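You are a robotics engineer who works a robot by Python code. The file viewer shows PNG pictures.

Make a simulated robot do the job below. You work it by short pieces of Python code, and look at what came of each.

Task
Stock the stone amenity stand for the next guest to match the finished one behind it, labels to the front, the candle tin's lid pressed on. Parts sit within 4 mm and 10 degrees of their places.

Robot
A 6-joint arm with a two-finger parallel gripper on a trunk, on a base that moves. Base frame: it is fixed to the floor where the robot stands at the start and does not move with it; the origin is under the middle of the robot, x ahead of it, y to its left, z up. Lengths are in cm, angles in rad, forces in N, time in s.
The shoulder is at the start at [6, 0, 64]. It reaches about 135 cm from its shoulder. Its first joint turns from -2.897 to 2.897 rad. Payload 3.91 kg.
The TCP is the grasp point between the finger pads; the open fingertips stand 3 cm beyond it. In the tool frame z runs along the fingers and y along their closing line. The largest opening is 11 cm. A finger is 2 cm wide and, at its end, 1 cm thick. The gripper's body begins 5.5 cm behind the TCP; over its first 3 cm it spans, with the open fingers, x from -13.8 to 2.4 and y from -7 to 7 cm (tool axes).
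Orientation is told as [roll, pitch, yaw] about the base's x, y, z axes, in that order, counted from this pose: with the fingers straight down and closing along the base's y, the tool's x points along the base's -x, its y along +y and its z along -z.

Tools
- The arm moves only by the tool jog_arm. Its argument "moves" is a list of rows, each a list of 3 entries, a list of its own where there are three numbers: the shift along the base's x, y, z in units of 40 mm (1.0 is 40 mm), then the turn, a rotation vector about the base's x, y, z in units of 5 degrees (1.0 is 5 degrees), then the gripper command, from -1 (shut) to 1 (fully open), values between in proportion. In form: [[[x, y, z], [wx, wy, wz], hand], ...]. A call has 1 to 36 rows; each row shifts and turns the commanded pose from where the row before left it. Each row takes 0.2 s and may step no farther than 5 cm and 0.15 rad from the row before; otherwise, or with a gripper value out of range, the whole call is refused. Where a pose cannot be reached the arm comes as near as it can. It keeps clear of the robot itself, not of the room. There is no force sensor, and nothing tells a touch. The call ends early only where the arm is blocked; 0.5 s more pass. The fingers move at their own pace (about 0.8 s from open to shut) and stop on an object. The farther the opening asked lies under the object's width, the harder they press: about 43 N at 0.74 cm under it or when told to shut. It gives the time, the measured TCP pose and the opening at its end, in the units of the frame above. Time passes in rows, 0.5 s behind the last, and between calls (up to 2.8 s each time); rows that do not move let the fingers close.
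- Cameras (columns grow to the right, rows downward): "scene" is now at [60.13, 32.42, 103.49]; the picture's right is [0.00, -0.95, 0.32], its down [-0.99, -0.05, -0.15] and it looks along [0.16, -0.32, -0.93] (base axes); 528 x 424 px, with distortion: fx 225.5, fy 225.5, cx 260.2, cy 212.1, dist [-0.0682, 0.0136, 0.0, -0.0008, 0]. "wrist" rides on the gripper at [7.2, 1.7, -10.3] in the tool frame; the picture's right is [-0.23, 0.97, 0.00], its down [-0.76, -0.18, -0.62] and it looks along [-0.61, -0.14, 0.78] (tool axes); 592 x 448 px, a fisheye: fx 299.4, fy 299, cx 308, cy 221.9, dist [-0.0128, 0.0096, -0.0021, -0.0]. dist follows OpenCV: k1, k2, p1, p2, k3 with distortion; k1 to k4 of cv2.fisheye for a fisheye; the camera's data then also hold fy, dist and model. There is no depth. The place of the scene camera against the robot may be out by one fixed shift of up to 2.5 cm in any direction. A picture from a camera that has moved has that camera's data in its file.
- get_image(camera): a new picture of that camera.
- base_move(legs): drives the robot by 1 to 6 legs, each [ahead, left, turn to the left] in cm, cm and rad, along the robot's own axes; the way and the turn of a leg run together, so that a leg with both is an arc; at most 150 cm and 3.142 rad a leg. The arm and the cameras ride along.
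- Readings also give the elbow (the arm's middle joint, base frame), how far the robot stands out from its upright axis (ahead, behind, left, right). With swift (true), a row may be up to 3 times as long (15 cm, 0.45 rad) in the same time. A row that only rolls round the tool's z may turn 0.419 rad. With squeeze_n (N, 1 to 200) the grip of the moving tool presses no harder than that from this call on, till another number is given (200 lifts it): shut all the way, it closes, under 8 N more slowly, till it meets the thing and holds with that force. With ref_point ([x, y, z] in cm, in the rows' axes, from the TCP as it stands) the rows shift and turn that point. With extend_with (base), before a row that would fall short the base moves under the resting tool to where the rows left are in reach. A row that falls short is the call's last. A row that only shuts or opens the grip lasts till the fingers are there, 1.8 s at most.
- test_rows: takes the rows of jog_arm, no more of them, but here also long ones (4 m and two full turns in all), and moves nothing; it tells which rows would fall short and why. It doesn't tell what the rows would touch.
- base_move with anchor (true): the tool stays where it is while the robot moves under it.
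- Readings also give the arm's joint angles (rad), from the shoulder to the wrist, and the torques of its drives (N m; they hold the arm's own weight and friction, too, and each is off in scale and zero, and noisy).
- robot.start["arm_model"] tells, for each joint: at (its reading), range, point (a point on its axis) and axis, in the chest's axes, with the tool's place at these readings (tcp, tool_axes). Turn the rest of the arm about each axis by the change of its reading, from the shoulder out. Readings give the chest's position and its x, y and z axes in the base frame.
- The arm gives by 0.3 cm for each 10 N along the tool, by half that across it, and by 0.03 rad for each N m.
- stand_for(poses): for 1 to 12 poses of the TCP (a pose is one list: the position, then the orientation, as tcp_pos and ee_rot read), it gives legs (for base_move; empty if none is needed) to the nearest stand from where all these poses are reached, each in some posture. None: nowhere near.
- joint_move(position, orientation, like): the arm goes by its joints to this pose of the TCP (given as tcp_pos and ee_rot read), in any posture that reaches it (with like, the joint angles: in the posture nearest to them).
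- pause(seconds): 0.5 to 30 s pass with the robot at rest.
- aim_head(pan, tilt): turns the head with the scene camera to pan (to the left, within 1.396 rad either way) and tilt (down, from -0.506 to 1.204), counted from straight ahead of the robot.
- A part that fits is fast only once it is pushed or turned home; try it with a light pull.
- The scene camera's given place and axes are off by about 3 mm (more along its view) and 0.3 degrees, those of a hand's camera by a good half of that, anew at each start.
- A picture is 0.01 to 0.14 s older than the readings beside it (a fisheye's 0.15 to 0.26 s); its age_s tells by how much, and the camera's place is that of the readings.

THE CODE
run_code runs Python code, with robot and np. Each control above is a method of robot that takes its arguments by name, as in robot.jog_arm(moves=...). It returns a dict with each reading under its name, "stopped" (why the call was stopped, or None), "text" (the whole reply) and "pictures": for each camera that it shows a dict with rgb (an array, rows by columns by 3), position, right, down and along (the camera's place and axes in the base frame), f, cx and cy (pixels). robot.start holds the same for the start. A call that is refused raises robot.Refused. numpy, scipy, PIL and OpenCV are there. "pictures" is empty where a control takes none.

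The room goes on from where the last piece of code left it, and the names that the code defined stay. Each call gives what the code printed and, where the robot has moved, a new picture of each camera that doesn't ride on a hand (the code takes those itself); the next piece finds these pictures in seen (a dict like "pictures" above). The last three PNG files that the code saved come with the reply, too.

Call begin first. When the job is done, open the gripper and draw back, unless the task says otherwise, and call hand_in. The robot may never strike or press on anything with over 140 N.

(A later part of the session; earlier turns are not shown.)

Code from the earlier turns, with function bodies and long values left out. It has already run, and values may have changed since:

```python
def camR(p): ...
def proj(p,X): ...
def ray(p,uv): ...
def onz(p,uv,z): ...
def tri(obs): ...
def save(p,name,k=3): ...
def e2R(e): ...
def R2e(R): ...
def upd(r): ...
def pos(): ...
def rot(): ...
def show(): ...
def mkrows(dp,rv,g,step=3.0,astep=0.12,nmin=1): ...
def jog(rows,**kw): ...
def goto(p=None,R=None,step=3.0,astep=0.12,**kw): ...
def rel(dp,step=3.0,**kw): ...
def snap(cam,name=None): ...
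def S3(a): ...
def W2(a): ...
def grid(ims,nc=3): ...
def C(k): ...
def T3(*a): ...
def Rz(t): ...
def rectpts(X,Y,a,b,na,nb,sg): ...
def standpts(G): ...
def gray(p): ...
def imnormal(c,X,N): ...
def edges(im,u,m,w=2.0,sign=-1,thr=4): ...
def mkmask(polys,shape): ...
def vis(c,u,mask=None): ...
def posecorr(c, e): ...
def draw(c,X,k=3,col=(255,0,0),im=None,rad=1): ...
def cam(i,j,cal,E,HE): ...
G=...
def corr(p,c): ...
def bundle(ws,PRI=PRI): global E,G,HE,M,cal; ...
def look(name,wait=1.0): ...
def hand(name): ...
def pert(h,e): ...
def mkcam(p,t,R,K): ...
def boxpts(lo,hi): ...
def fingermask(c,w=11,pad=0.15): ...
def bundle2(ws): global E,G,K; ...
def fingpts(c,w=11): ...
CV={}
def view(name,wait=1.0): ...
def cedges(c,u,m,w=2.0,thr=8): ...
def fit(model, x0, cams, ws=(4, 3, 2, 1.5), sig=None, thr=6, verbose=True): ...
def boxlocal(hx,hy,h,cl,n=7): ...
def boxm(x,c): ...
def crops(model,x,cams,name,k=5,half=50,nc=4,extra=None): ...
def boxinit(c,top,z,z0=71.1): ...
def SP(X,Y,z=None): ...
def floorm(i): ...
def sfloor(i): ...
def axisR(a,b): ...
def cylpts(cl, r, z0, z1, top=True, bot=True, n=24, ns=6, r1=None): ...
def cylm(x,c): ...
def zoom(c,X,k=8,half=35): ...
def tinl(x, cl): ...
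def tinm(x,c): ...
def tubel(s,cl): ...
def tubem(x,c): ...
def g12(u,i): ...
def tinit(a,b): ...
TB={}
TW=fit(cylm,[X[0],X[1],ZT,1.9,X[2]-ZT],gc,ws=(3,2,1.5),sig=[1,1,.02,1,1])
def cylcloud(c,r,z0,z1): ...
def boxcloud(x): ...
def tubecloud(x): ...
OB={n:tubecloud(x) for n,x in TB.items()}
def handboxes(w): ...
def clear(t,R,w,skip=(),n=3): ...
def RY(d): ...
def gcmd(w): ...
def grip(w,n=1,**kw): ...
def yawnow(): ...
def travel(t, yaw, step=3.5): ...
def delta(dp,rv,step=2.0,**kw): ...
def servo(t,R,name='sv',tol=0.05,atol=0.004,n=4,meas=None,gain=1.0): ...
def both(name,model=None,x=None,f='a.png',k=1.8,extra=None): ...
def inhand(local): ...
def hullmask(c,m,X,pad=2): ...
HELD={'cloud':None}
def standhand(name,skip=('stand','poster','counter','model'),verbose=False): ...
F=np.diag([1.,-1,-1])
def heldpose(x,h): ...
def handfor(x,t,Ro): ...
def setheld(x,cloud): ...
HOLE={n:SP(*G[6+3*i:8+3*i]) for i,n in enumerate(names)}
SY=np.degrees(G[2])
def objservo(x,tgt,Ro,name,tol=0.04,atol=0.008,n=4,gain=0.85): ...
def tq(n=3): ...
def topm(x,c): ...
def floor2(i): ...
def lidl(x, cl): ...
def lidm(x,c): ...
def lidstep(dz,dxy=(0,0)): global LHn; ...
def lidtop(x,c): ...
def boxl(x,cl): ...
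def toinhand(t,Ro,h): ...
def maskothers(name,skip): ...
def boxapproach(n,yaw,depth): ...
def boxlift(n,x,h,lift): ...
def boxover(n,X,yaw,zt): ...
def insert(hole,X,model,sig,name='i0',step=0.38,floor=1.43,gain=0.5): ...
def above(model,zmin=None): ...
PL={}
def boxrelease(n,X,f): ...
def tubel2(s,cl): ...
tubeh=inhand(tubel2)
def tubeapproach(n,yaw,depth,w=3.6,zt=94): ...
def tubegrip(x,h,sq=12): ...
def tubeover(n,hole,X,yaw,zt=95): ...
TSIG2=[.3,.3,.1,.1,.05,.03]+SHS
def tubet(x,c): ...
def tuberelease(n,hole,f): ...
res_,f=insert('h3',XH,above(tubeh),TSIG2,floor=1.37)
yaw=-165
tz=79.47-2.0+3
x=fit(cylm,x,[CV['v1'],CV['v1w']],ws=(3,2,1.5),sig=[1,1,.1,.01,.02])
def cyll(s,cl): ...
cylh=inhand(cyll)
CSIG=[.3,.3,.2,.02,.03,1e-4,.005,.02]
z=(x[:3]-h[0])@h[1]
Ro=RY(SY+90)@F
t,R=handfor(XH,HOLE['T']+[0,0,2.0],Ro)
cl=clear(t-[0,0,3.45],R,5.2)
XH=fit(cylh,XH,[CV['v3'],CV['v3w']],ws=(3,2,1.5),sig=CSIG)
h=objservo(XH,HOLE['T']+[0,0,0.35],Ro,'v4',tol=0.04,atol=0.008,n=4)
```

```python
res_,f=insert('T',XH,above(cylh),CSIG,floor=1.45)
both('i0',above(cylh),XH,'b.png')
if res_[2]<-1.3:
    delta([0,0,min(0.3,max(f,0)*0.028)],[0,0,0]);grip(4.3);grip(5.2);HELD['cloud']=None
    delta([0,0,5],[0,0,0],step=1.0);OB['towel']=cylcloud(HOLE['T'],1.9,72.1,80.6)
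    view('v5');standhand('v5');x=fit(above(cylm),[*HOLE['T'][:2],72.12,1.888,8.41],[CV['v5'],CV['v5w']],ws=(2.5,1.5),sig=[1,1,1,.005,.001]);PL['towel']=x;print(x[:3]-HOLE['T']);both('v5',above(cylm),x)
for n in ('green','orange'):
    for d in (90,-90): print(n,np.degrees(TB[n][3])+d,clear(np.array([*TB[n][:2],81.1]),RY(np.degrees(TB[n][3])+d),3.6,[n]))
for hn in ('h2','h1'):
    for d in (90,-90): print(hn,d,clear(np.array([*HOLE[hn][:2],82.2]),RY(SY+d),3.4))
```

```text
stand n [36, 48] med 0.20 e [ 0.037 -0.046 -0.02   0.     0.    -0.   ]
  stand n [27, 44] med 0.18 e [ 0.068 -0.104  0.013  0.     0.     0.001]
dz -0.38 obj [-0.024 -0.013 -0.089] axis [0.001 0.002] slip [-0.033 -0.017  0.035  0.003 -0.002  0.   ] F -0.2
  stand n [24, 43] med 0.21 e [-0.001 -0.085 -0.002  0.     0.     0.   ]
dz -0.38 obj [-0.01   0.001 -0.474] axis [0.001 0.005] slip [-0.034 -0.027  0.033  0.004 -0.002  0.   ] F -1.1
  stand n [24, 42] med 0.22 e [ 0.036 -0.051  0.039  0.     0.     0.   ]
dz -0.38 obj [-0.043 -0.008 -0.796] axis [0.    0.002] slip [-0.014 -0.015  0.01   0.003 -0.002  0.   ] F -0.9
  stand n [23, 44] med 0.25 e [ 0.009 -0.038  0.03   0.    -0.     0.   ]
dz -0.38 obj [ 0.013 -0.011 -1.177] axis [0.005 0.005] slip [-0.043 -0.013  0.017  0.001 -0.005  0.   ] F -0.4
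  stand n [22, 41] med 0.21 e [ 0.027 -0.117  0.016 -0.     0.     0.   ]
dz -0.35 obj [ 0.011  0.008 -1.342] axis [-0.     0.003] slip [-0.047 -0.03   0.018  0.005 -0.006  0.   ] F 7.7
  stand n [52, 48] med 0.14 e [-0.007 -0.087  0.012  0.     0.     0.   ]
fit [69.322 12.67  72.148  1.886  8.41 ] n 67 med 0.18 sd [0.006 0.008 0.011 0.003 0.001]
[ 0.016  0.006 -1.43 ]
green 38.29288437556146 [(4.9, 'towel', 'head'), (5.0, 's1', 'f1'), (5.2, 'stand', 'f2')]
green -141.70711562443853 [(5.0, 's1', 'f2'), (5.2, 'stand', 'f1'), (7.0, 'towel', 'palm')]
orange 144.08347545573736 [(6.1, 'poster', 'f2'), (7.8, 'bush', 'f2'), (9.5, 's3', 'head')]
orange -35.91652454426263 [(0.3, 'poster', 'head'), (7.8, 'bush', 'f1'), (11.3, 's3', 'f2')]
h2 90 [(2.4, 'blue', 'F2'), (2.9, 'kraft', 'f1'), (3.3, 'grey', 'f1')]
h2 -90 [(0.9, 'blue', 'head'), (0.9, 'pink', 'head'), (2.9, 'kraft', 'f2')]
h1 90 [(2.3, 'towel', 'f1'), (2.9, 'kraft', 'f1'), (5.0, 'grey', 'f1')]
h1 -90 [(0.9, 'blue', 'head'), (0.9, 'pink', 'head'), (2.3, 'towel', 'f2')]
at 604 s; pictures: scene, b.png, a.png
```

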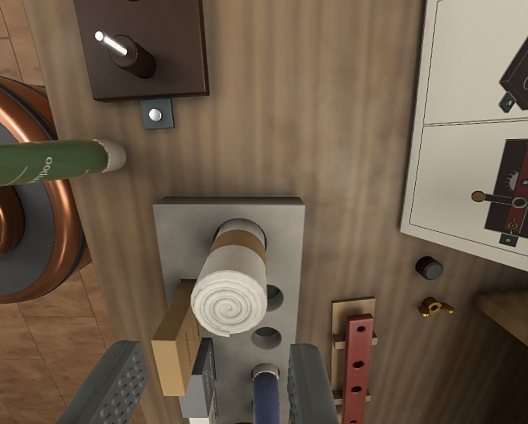

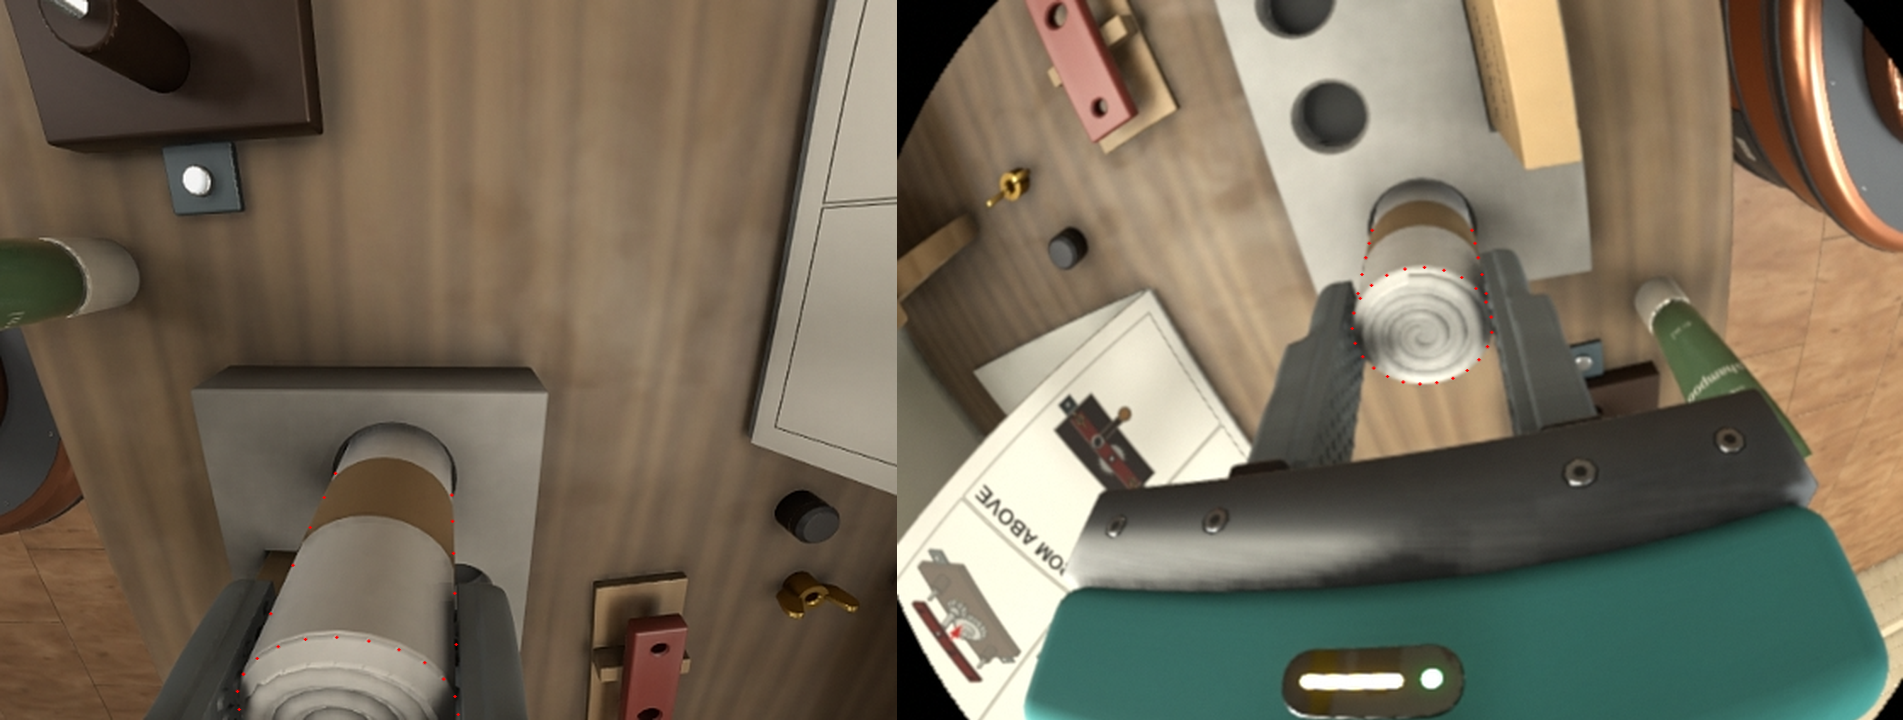

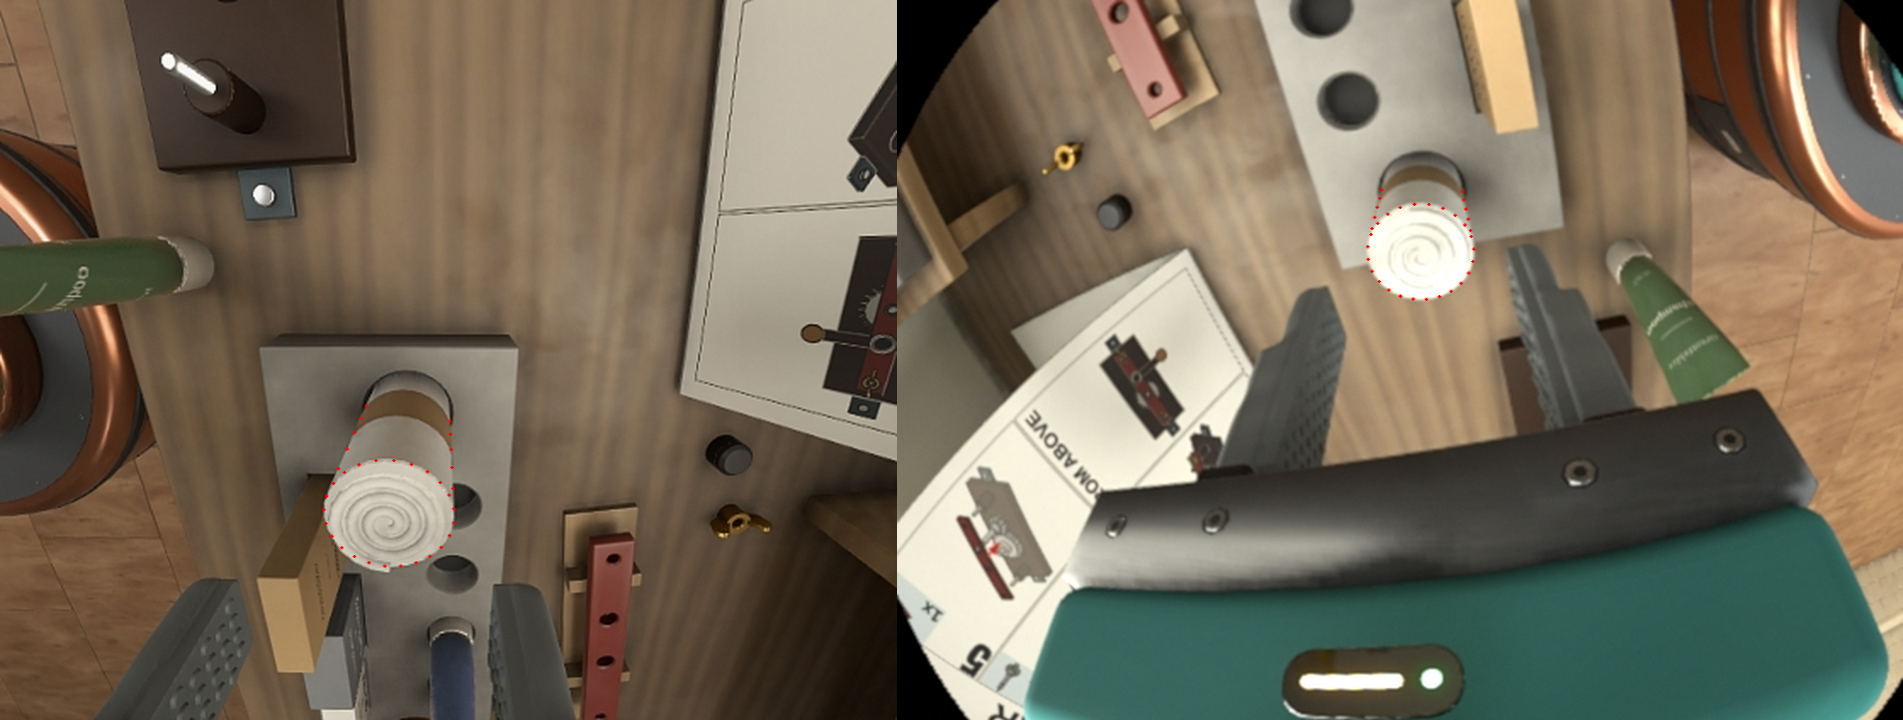

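```python
delta([0,0,94-pos()[2]],[0,0,0])
x,h=tubeapproach('green',np.degrees(TB['green'][3])+90,4.8)
z=(x[:3]-h[0])@h[1]
assert np.abs(z[:2]).max()<0.2
XH=tubegrip(x,h)
```

```text
[[(5.1, 's1', 'f1'), (5.1, 'towel', 'head'), (5.4, 'stand', 'f2')], [(6.8, 's1', 'f1'), (7.6, 'towel', 'head'), (8.2, 'stand', 'f2')], [(8.7, 'towel', 'f2'), (9.1, 's1', 'f1'), (10.1, 'kraft', 'f2')], [(10.3, 'towel', 'f2'), (11.8, 's1', 'f1'), (11.8, 'kraft', 'f2')], [(13.0, 'towel', 'f2'), (14.5, 'kraft', 'f2'), (15.2, 's1', 'f1')]]
 err [ 0.103  0.177 -7.117] [0.006 0.001 0.004]
 err [ 0.019 -0.04  -0.017] [-0.005  0.     0.004]
fit [57.951 18.155 71.06  -0.94   1.252  1.9   12.08   1.775  1.235  1.75
  1.   ] n 88 med 0.36 sd [0.015 0.01  0.032 0.008 0.001 0.001 0.001 0.001 0.001 0.001 0.001]
 err [ 0.079 -0.041 -5.621] [-0.005  0.    -0.033]
 err [-0.022 -0.032 -0.556] [ 0.004  0.001 -0.008]
 err [ 0.057 -0.046 -0.071] [-0.003 -0.005  0.001]
 err [-0.04   0.102 -0.041] [0.    0.005 0.001]
fit [57.913 18.101 71.14  -0.94   1.252  1.9   12.08   1.775  1.235  1.75
  1.   ] n 74 med 0.29 sd [0.012 0.008 0.024 0.008 0.001 0.001 0.001 0.001 0.001 0.001 0.001]
in tool [ 0.078  0.116 10.221] [0.044 0.091 2.221] -89.94269395170213
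t 617.5 tcp [57.94, 18.12, 81.28] rot [-0.002, -0.002, 0.631] w 1.68 q [-0.339, -0.009, 0.0, 2.061, -0.003, 1.086, -0.29] elbow [9.89, 1.44, 123.09]
fit [ 0.014  0.05  10.173 -0.007 -0.    -0.017  1.252  1.9   12.08   1.775
  1.235  1.75   1.   ] n 55 med 0.24 sd [0.015 0.008 0.03  0.001 0.011 0.014 0.001 0.001 0.001 0.001 0.001 0.001
 0.001]
t 619.7 tcp [58.19, 18.17, 82.37] rot [-0.002, -0.002, 0.631] w 1.68 q [-0.339, -0.012, 0.0, 2.047, -0.003, 1.105, -0.29] elbow [9.42, 1.31, 123.39]
fit [ 0.028  0.046 10.182 -0.007  0.005 -0.015  1.252  1.9   12.08   1.775
  1.235  1.75   1.   ] n 50 med 0.18 sd [0.016 0.008 0.028 0.001 0.012 0.014 0.001 0.001 0.001 0.001 0.001 0.001
 0.001]
at 620 s; pictures: scene, a.png
```

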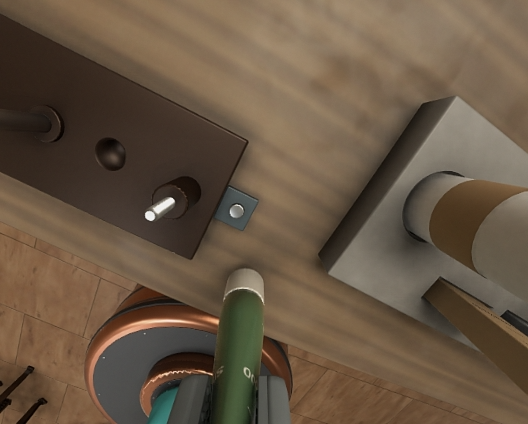

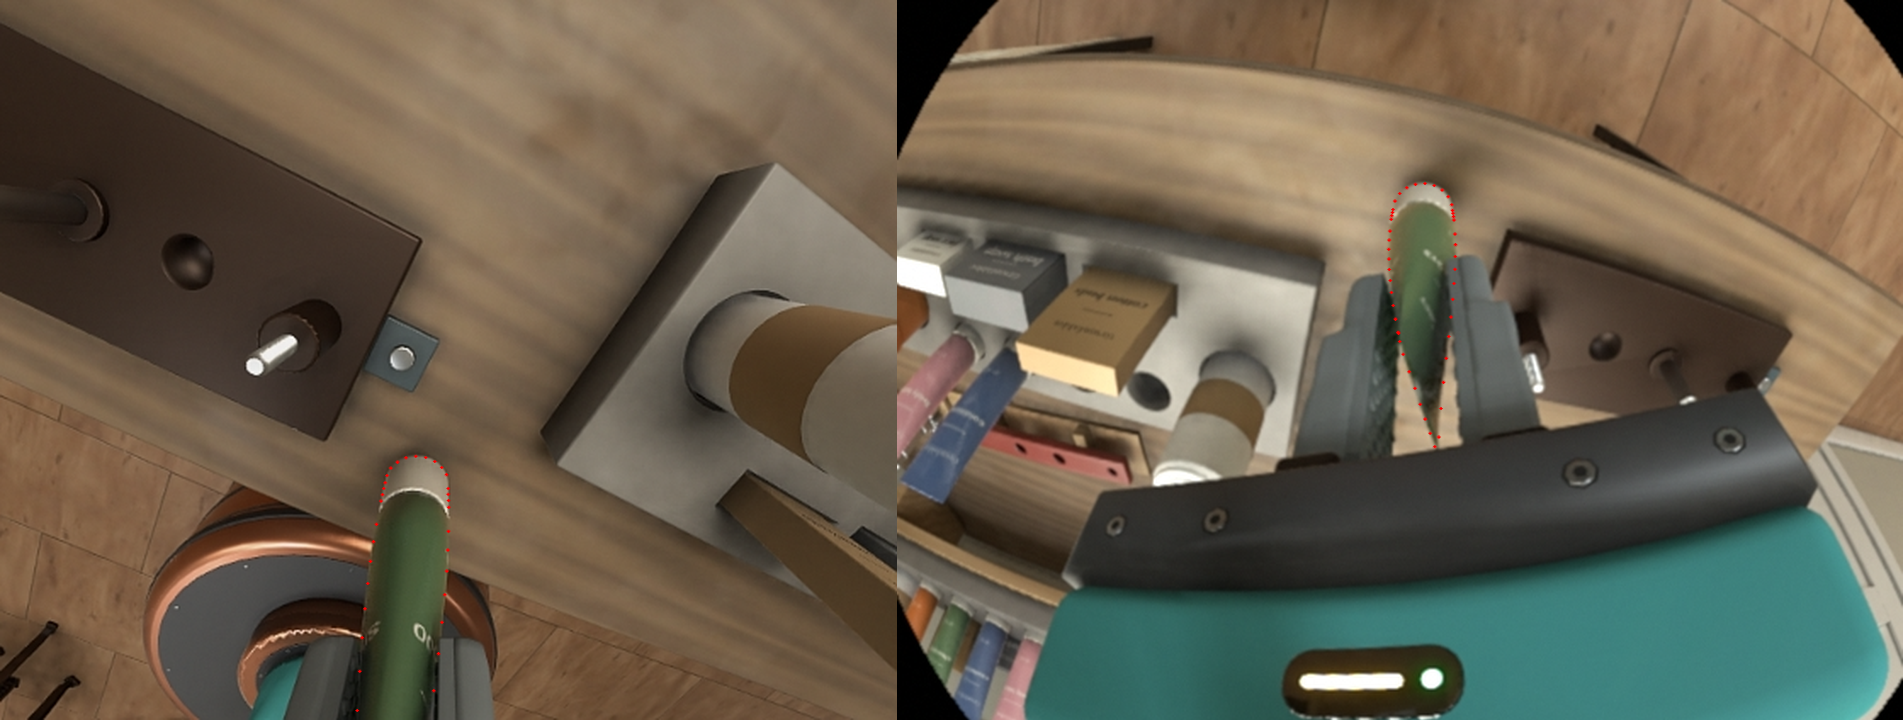

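```python
XH[4]=0.0
XH,Ro=tubeover('green','h2',XH,SY+90,zt=96.5)
```

```text
[(2.3, 'blue', 'F2'), (3.0, 'kraft', 'f1'), (3.5, 'grey', 'f1')]
  stand n [66, 17] med 0.22 e [-0.026 -0.074  0.011 -0.     0.    -0.   ]
fit [ 0.023  0.053 10.219 -0.008  0.004 -0.012  1.252  1.9   12.08   1.775
  1.235  1.75   1.   ] n 54 med 0.12 sd [0.013 0.008 0.029 0.001 0.007 0.011 0.001 0.001 0.001 0.001 0.001 0.001
 0.001]
  stand n [66, 17] med 0.19 e [-0.026 -0.074  0.008 -0.     0.    -0.   ]
 obj err [ 0.009  0.092 -1.578] [0.003 0.002 0.008]
  stand n [56, 22] med 0.27 e [-0.032 -0.058  0.053 -0.     0.     0.   ]
 obj err [ 0.077 -0.11  -0.012] [0.003 0.002 0.008]
  stand n [61, 20] med 0.25 e [-0.03  -0.079  0.048 -0.     0.     0.001]
 obj err [-0.012 -0.029 -0.057] [ 0.002  0.002 -0.001]
fit [ 0.025  0.057 10.222 -0.009  0.006 -0.014  1.252  1.9   12.08   1.775
  1.235  1.75   1.   ] n 48 med 0.1 sd [0.013 0.008 0.029 0.001 0.007 0.011 0.001 0.001 0.001 0.001 0.001 0.001
 0.001]
now [0.009 0.027 0.404]
at 630 s; pictures: scene, a.png
```

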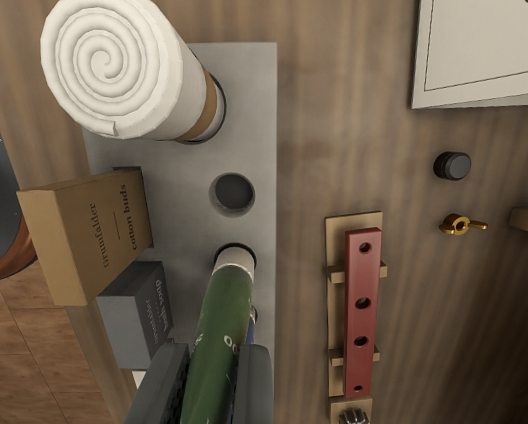

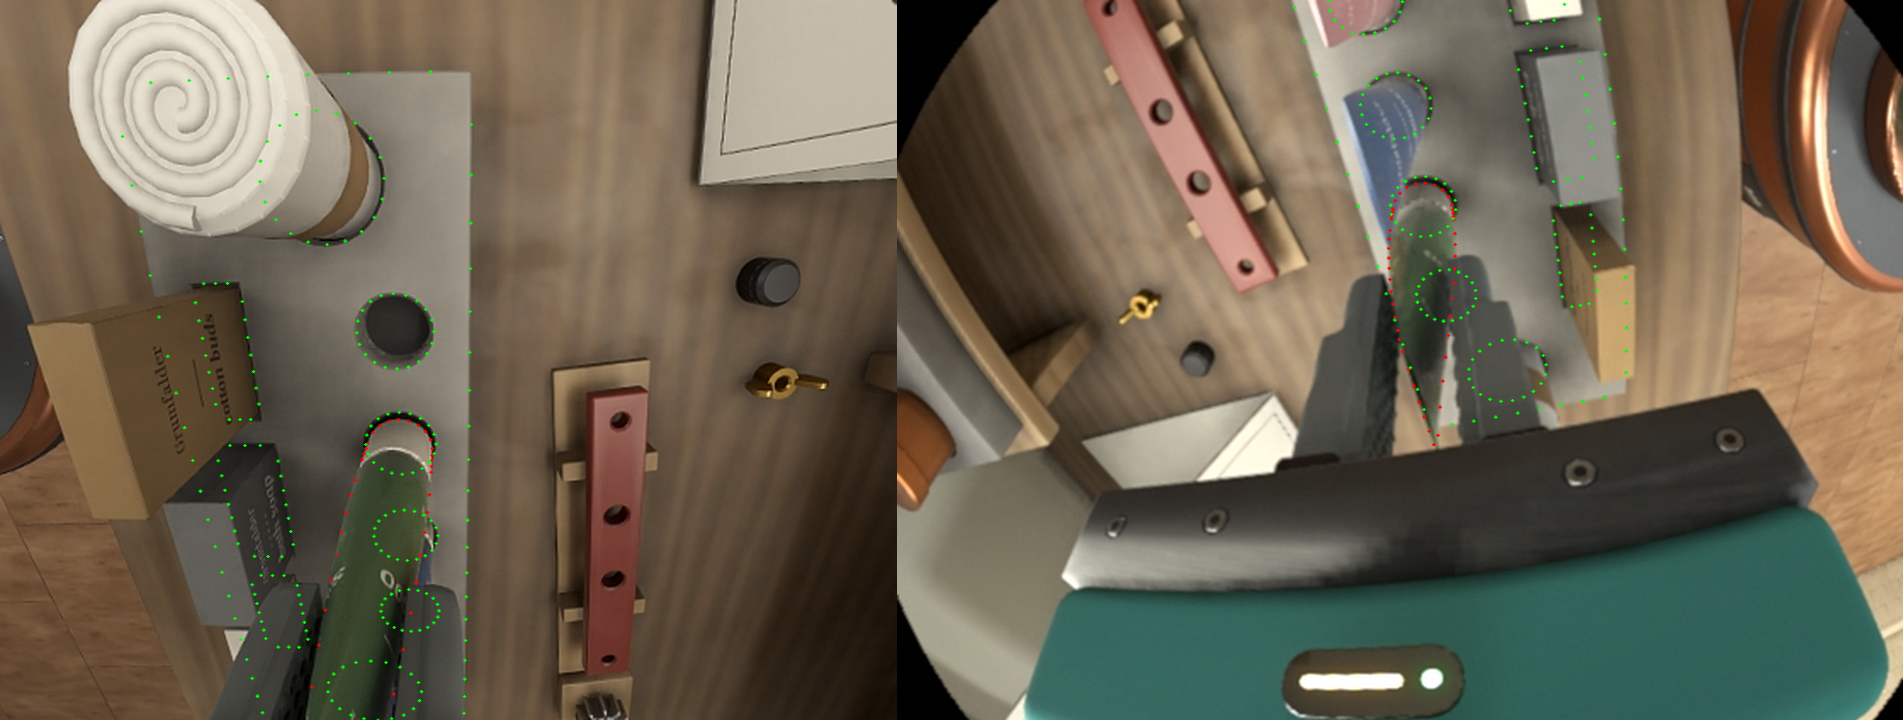

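```python
res_,f=insert('h2',XH,above(tubeh),TSIG2,floor=1.37)
both('i0',above(tubeh),XH,'b.png')
if res_[2]<-1.25: tuberelease('green','h2',f)
```

```text
stand n [61, 20] med 0.24 e [-0.024 -0.081  0.049 -0.     0.     0.   ]
  stand n [57, 22] med 0.23 e [-0.1   -0.101  0.024 -0.001  0.     0.   ]
dz -0.38 obj [0.003 0.024 0.13 ] axis [-0.002  0.003] slip [ 0.021  0.001  0.006 -0.     0.017 -0.001] F -0.5
  stand n [52, 11] med 0.26 e [ 0.038 -0.067  0.035 -0.     0.     0.   ]
dz -0.38 obj [-0.004  0.088 -0.323] axis [-0.001  0.004] slip [ 0.111  0.037 -0.017 -0.004  0.02   0.001] F -0.2
  stand n [57, 17] med 0.28 e [-0.043 -0.067  0.117 -0.001  0.     0.   ]
dz -0.38 obj [ 0.034 -0.043 -0.655] axis [-0.001  0.002] slip [ 0.066  0.085  0.    -0.009  0.01   0.001] F -0.6
  stand n [52, 11] med 0.28 e [-0.006 -0.057  0.04  -0.     0.    -0.   ]
dz -0.38 obj [-0.002  0.032 -1.034] axis [-0.002  0.002] slip [-0.01   0.078  0.004 -0.009 -0.002 -0.002] F -0.3
  stand n [57, 21] med 0.24 e [-0.064 -0.023  0.078 -0.     0.     0.   ]
dz -0.38 obj [ 0.045 -0.026 -1.328] axis [0.    0.003] slip [ 0.008  0.113 -0.011 -0.012 -0.008 -0.004] F 3.2
  stand n [56, 17] med 0.28 e [-0.056 -0.094  0.076 -0.001  0.     0.   ]
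dz -0.15 obj [ 0.047 -0.033 -1.351] axis [-0.003  0.002] slip [ 0.089  0.122 -0.016 -0.013 -0.    -0.004] F 8.3
  stand n [60, 30] med 0.16 e [-0.06  -0.114  0.038 -0.     0.001 -0.   ]
fit [72.569  3.199 72.259  0.116  0.006  0.   ] n 58 med 0.36 sd [0.022 0.089 0.048 0.007 0.01  0.002]
placed [-0.027  0.012 -1.318] 0.22708159229893282 [0.36  0.019]
at 646 s; pictures: scene, b.png, a.png
```

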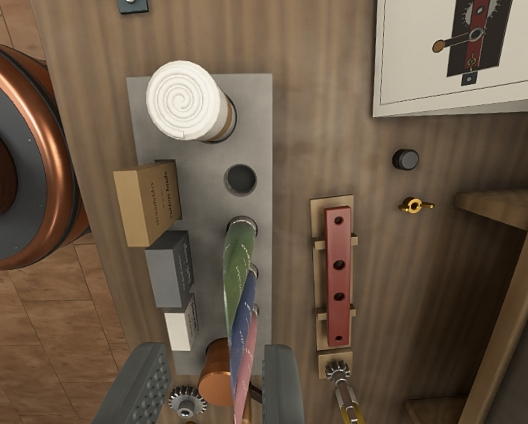

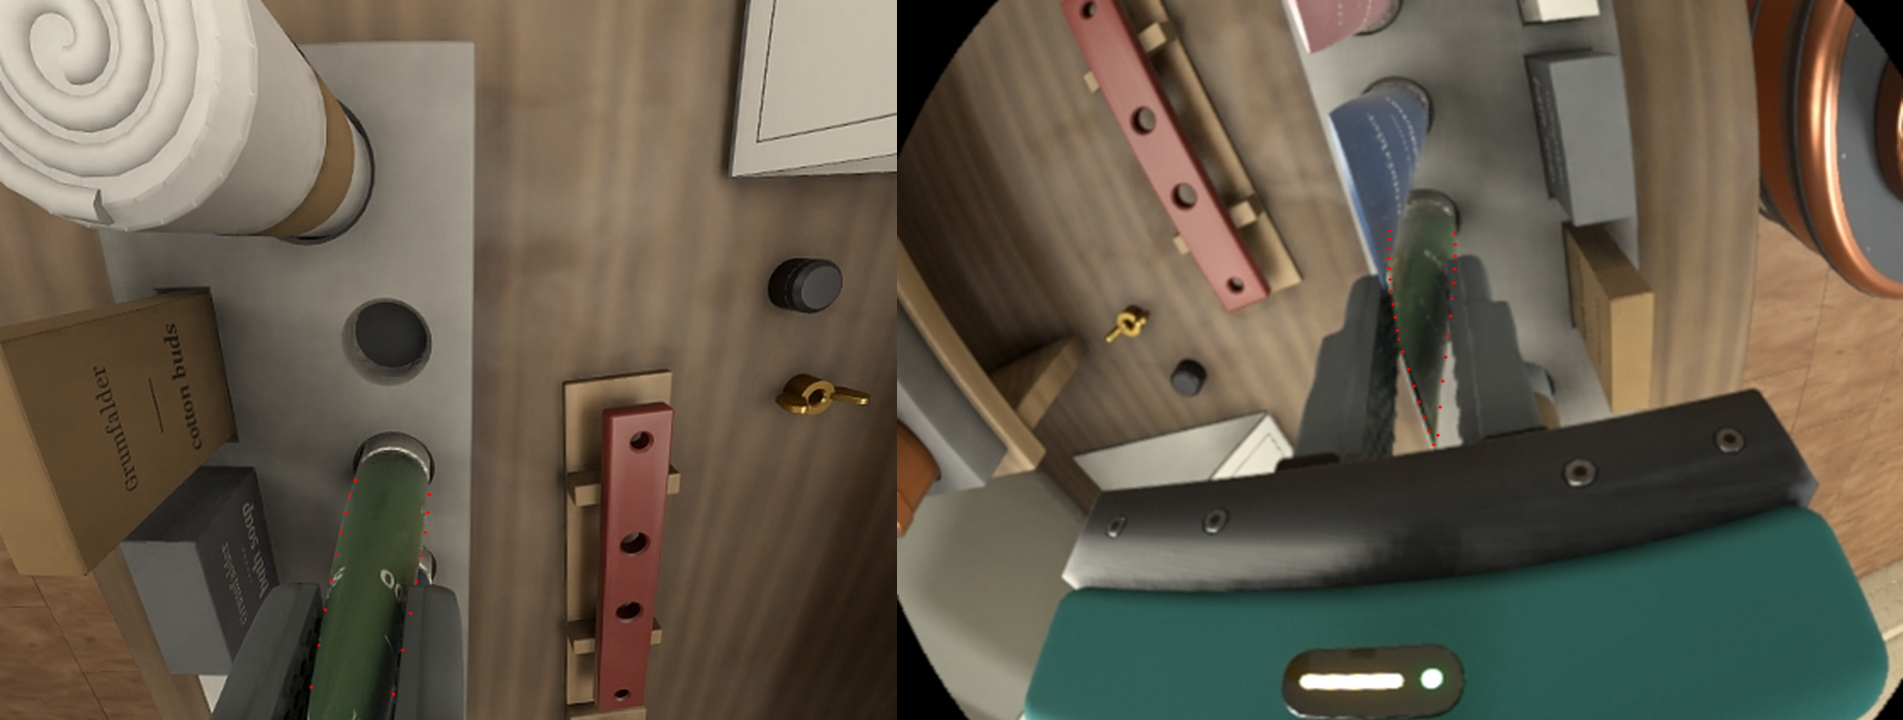

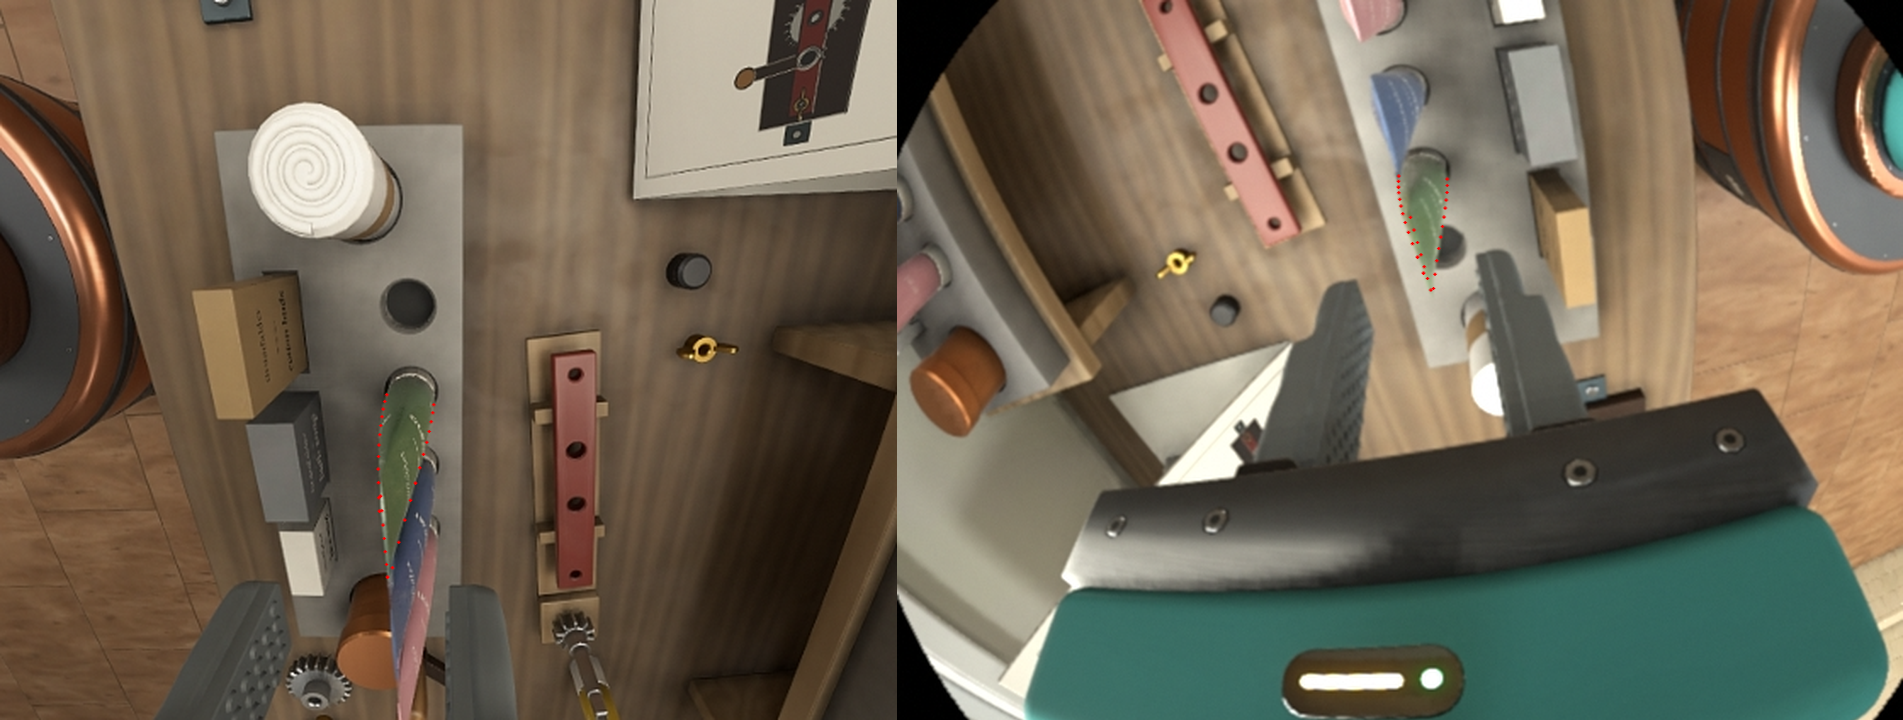

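```python
delta([0,0,94-pos()[2]],[0,0,0])
x,h=tubeapproach('orange',np.degrees(TB['orange'][3])+90,4.8)
z=(x[:3]-h[0])@h[1]
assert np.abs(z[:2]).max()<0.2
XH=tubegrip(x,h)
```

```text
[[(6.2, 'poster', 'f2'), (8.0, 'bush', 'f2'), (9.7, 's3', 'head')], [(7.8, 'poster', 'f2'), (10.6, 'bush', 'f2'), (12.2, 's3', 'f1')], [(9.3, 'poster', 'f2'), (13.3, 'bush', 'f2'), (13.7, 's3', 'f1')], [(10.8, 'poster', 'f2'), (15.7, 's3', 'f1'), (16.2, 'bush', 'f2')], [(12.7, 'poster', 'f2'), (18.5, 's3', 'f1'), (19.7, 'bush', 'f2')]]
 err [-0.112 -0.085 -7.171] [-0.007  0.002 -0.005]
 err [-0.015  0.054  0.071] [-0.005  0.001  0.004]
fit [73.154 44.266 71.094  0.986  1.252  1.9   12.08   1.775  1.235  1.75
  1.   ] n 92 med 0.26 sd [0.011 0.011 0.03  0.007 0.001 0.001 0.001 0.001 0.001 0.001 0.001]
 err [-0.036  0.105 -5.533] [-0.006  0.001  0.046]
 err [ 0.021 -0.099 -0.497] [-0.002 -0.002  0.003]
 err [ 0.083 -0.036 -0.133] [0.004 0.004 0.003]
 err [ 0.058 -0.008 -0.072] [-0.    -0.004  0.002]
fit [73.137 44.268 71.151  0.974  1.252  1.9   12.08   1.775  1.235  1.75
  1.   ] n 76 med 0.24 sd [0.009 0.009 0.026 0.01  0.001 0.001 0.001 0.001 0.001 0.001 0.001]
in tool [ 0.07  -0.038 10.241] [ 0.045 -0.022  2.241] -90.55502949696725
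t 660.3 tcp [73.11, 44.19, 81.42] rot [0.007, -0.003, 2.556] w 1.67 q [-0.583, 0.396, 0.0, 1.527, 0.002, 1.22, -1.974] elbow [28.77, 14.89, 116.78]
fit [ 0.024 -0.094 10.231  0.013 -0.001  0.041  1.252  1.9   12.08   1.775
  1.235  1.75   1.   ] n 54 med 0.17 sd [0.013 0.008 0.034 0.001 0.01  0.01  0.001 0.001 0.001 0.001 0.001 0.001
 0.001]
t 662.5 tcp [73.16, 44.2, 82.32] rot [0.007, -0.005, 2.556] w 1.67 q [-0.581, 0.391, 0.0, 1.517, 0.002, 1.236, -1.976] elbow [28.72, 14.8, 117.0]
fit [ 0.031 -0.094 10.253  0.012  0.     0.037  1.252  1.9   12.08   1.775
  1.235  1.75   1.   ] n 55 med 0.17 sd [0.013 0.008 0.035 0.001 0.011 0.011 0.001 0.001 0.001 0.001 0.001 0.001
 0.001]
at 663 s; pictures: scene, a.png
```

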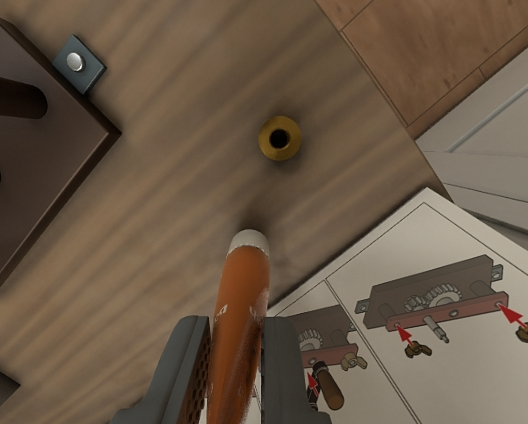

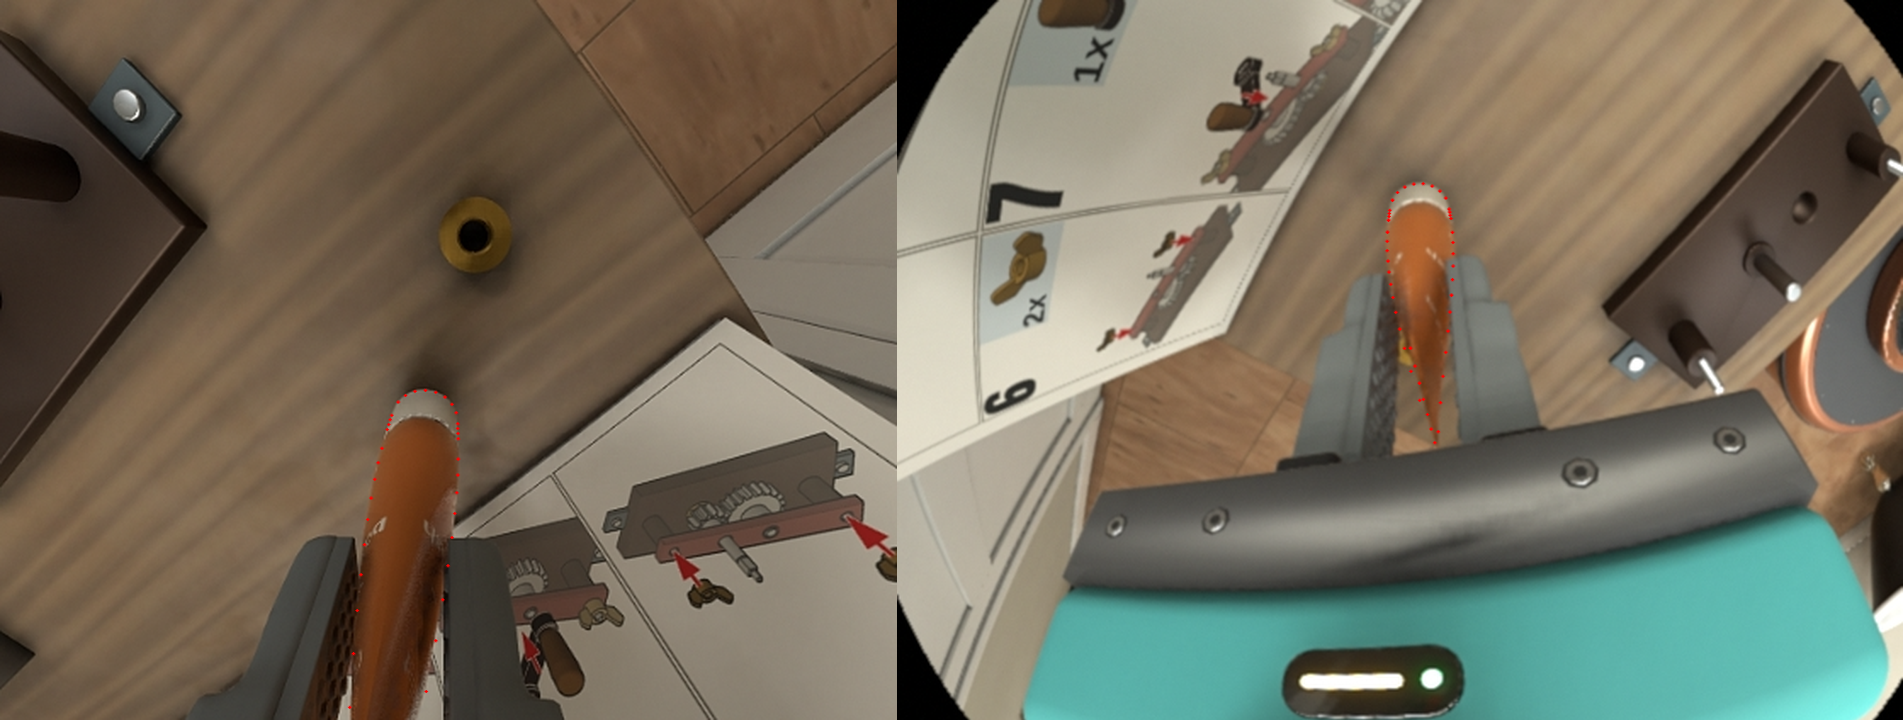

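```python
XH[4]=0.0;XH[5]=0.025
XH,Ro=tubeover('orange','h1',XH,SY+90,zt=96.5)
```

```text
[(2.3, 'green', 'F1'), (2.3, 'towel', 'f1'), (3.0, 'kraft', 'f1')]
  stand n [40, 23] med 0.16 e [ 0.045 -0.062  0.051 -0.     0.     0.   ]
fit [ 0.034 -0.097 10.29   0.012  0.003  0.023  1.252  1.9   12.08   1.775
  1.235  1.75   1.   ] n 50 med 0.2 sd [0.014 0.009 0.033 0.001 0.008 0.012 0.001 0.001 0.001 0.001 0.001 0.001
 0.001]
  stand n [40, 22] med 0.18 e [ 0.044 -0.064  0.056 -0.     0.     0.   ]
 obj err [-0.129  0.195 -1.684] [ 0.006  0.005 -0.004]
  stand n [31, 22] med 0.20 e [-0.029 -0.062  0.04  -0.001  0.    -0.   ]
 obj err [ 0.047 -0.005  0.033] [-0.001  0.003 -0.003]
  stand n [30, 23] med 0.23 e [-0.025 -0.077  0.031 -0.001  0.    -0.   ]
 obj err [-0.038 -0.032 -0.015] [-0.001  0.002 -0.004]
  stand n [29, 24] med 0.23 e [-0.024 -0.08   0.035 -0.001  0.    -0.   ]
 obj err [-0.039 -0.029 -0.018] [-0.001  0.002 -0.004]
  stand n [32, 19] med 0.18 e [-0.001 -0.055  0.004 -0.     0.    -0.   ]
 obj err [ 0.071  0.056 -0.007] [-0.001  0.002 -0.004]
  stand n [30, 22] med 0.21 e [-0.027 -0.044  0.029 -0.     0.    -0.   ]
 obj err [-0.01   0.032  0.027] [-0.001  0.002 -0.004]
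fit [ 0.037 -0.092 10.286  0.011  0.005  0.026  1.252  1.9   12.08   1.775
  1.235  1.75   1.   ] n 50 med 0.17 sd [0.015 0.008 0.033 0.001 0.008 0.012 0.001 0.001 0.001 0.001 0.001 0.001
 0.001]
now [ 0.005 -0.035  0.326]
at 678 s; pictures: scene, a.png
```

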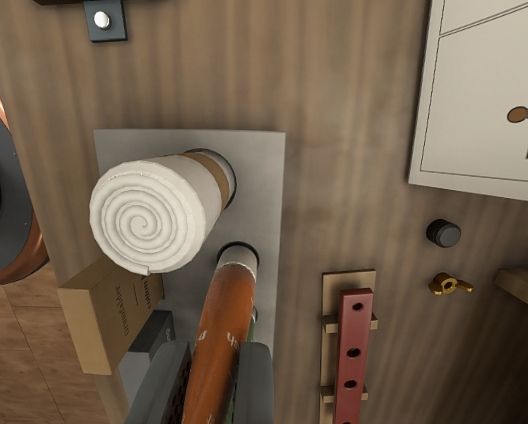

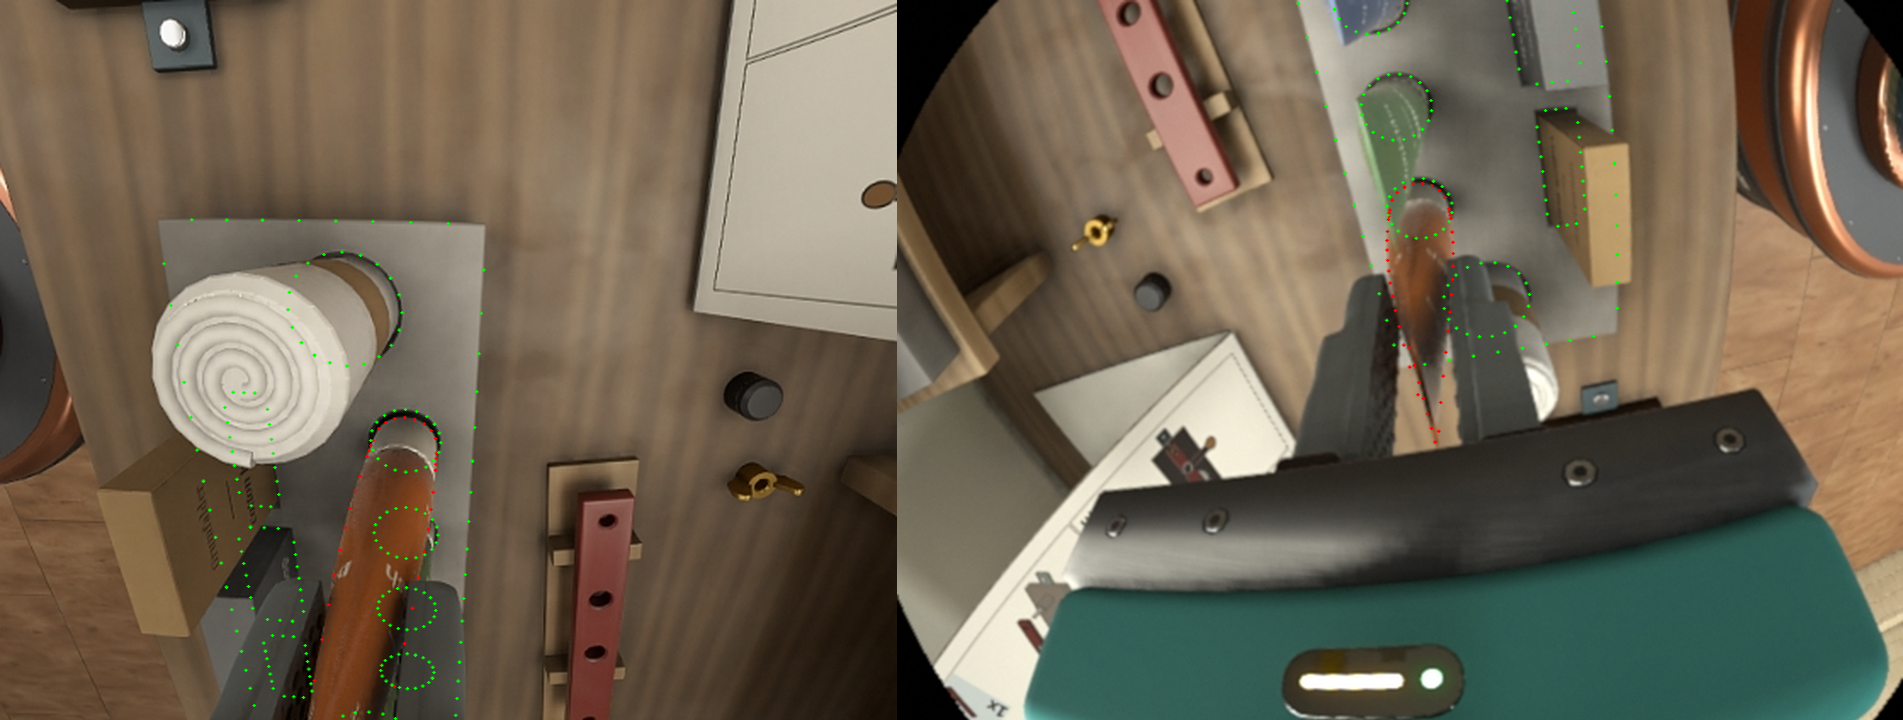

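```python
res_,f=insert('h1',XH,above(tubeh),TSIG2,floor=1.37)
both('i0',above(tubeh),XH,'b.png')
if res_[2]<-1.25: tuberelease('orange','h1',f)
```

```text
stand n [30, 22] med 0.21 e [-0.027 -0.047  0.028 -0.     0.    -0.   ]
  stand n [30, 21] med 0.20 e [-0.044 -0.055  0.049 -0.001  0.    -0.   ]
dz -0.38 obj [-0.047  0.004 -0.021] axis [-0.002 -0.001] slip [ 0.014  0.014 -0.007 -0.    -0.013  0.011] F -0.0
  stand n [25, 24] med 0.23 e [ 0.043 -0.073  0.159 -0.001 -0.    -0.   ]
dz -0.38 obj [-0.006  0.011 -0.415] axis [-0.     0.001] slip [ 0.061  0.033 -0.023 -0.004  0.018  0.013] F -0.6
  stand n [27, 22] med 0.22 e [ 0.004 -0.065  0.103 -0.001  0.    -0.001]
dz -0.38 obj [ 0.034  0.036 -0.802] axis [0. 0.] slip [ 0.076  0.044 -0.003 -0.006  0.038  0.013] F -0.6
  stand n [24, 24] med 0.25 e [ 0.029 -0.092  0.022 -0.    -0.    -0.   ]
dz -0.38 obj [ 0.02  -0.032 -1.213] axis [-0.     0.001] slip [-0.029  0.04  -0.015 -0.005 -0.025  0.007] F -1.0
  stand n [28, 23] med 0.24 e [-0.056 -0.108  0.045 -0.001  0.    -0.001]
dz -0.24 obj [-0.039 -0.023 -1.322] axis [0.    0.001] slip [-0.046  0.057 -0.009 -0.005 -0.03   0.008] F 2.8
  stand n [23, 22] med 0.22 e [-0.016 -0.062  0.058 -0.    -0.    -0.001]
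dz -0.15 obj [-0.051  0.04  -1.312] axis [-0.002  0.002] slip [-0.062  0.034 -0.003 -0.003 -0.026  0.008] F 6.8
  stand n [35, 20] med 0.14 e [-0.021 -0.069  0.01   0.     0.     0.   ]
fit [71.995  7.734 72.06   0.087  0.011  0.006] n 58 med 0.42 sd [0.02  0.089 0.055 0.009 0.011 0.002]
placed [-0.083 -0.018 -1.518] -1.4659923231173386 [0.647 0.36 ]
at 694 s; pictures: scene, b.png, a.png
```

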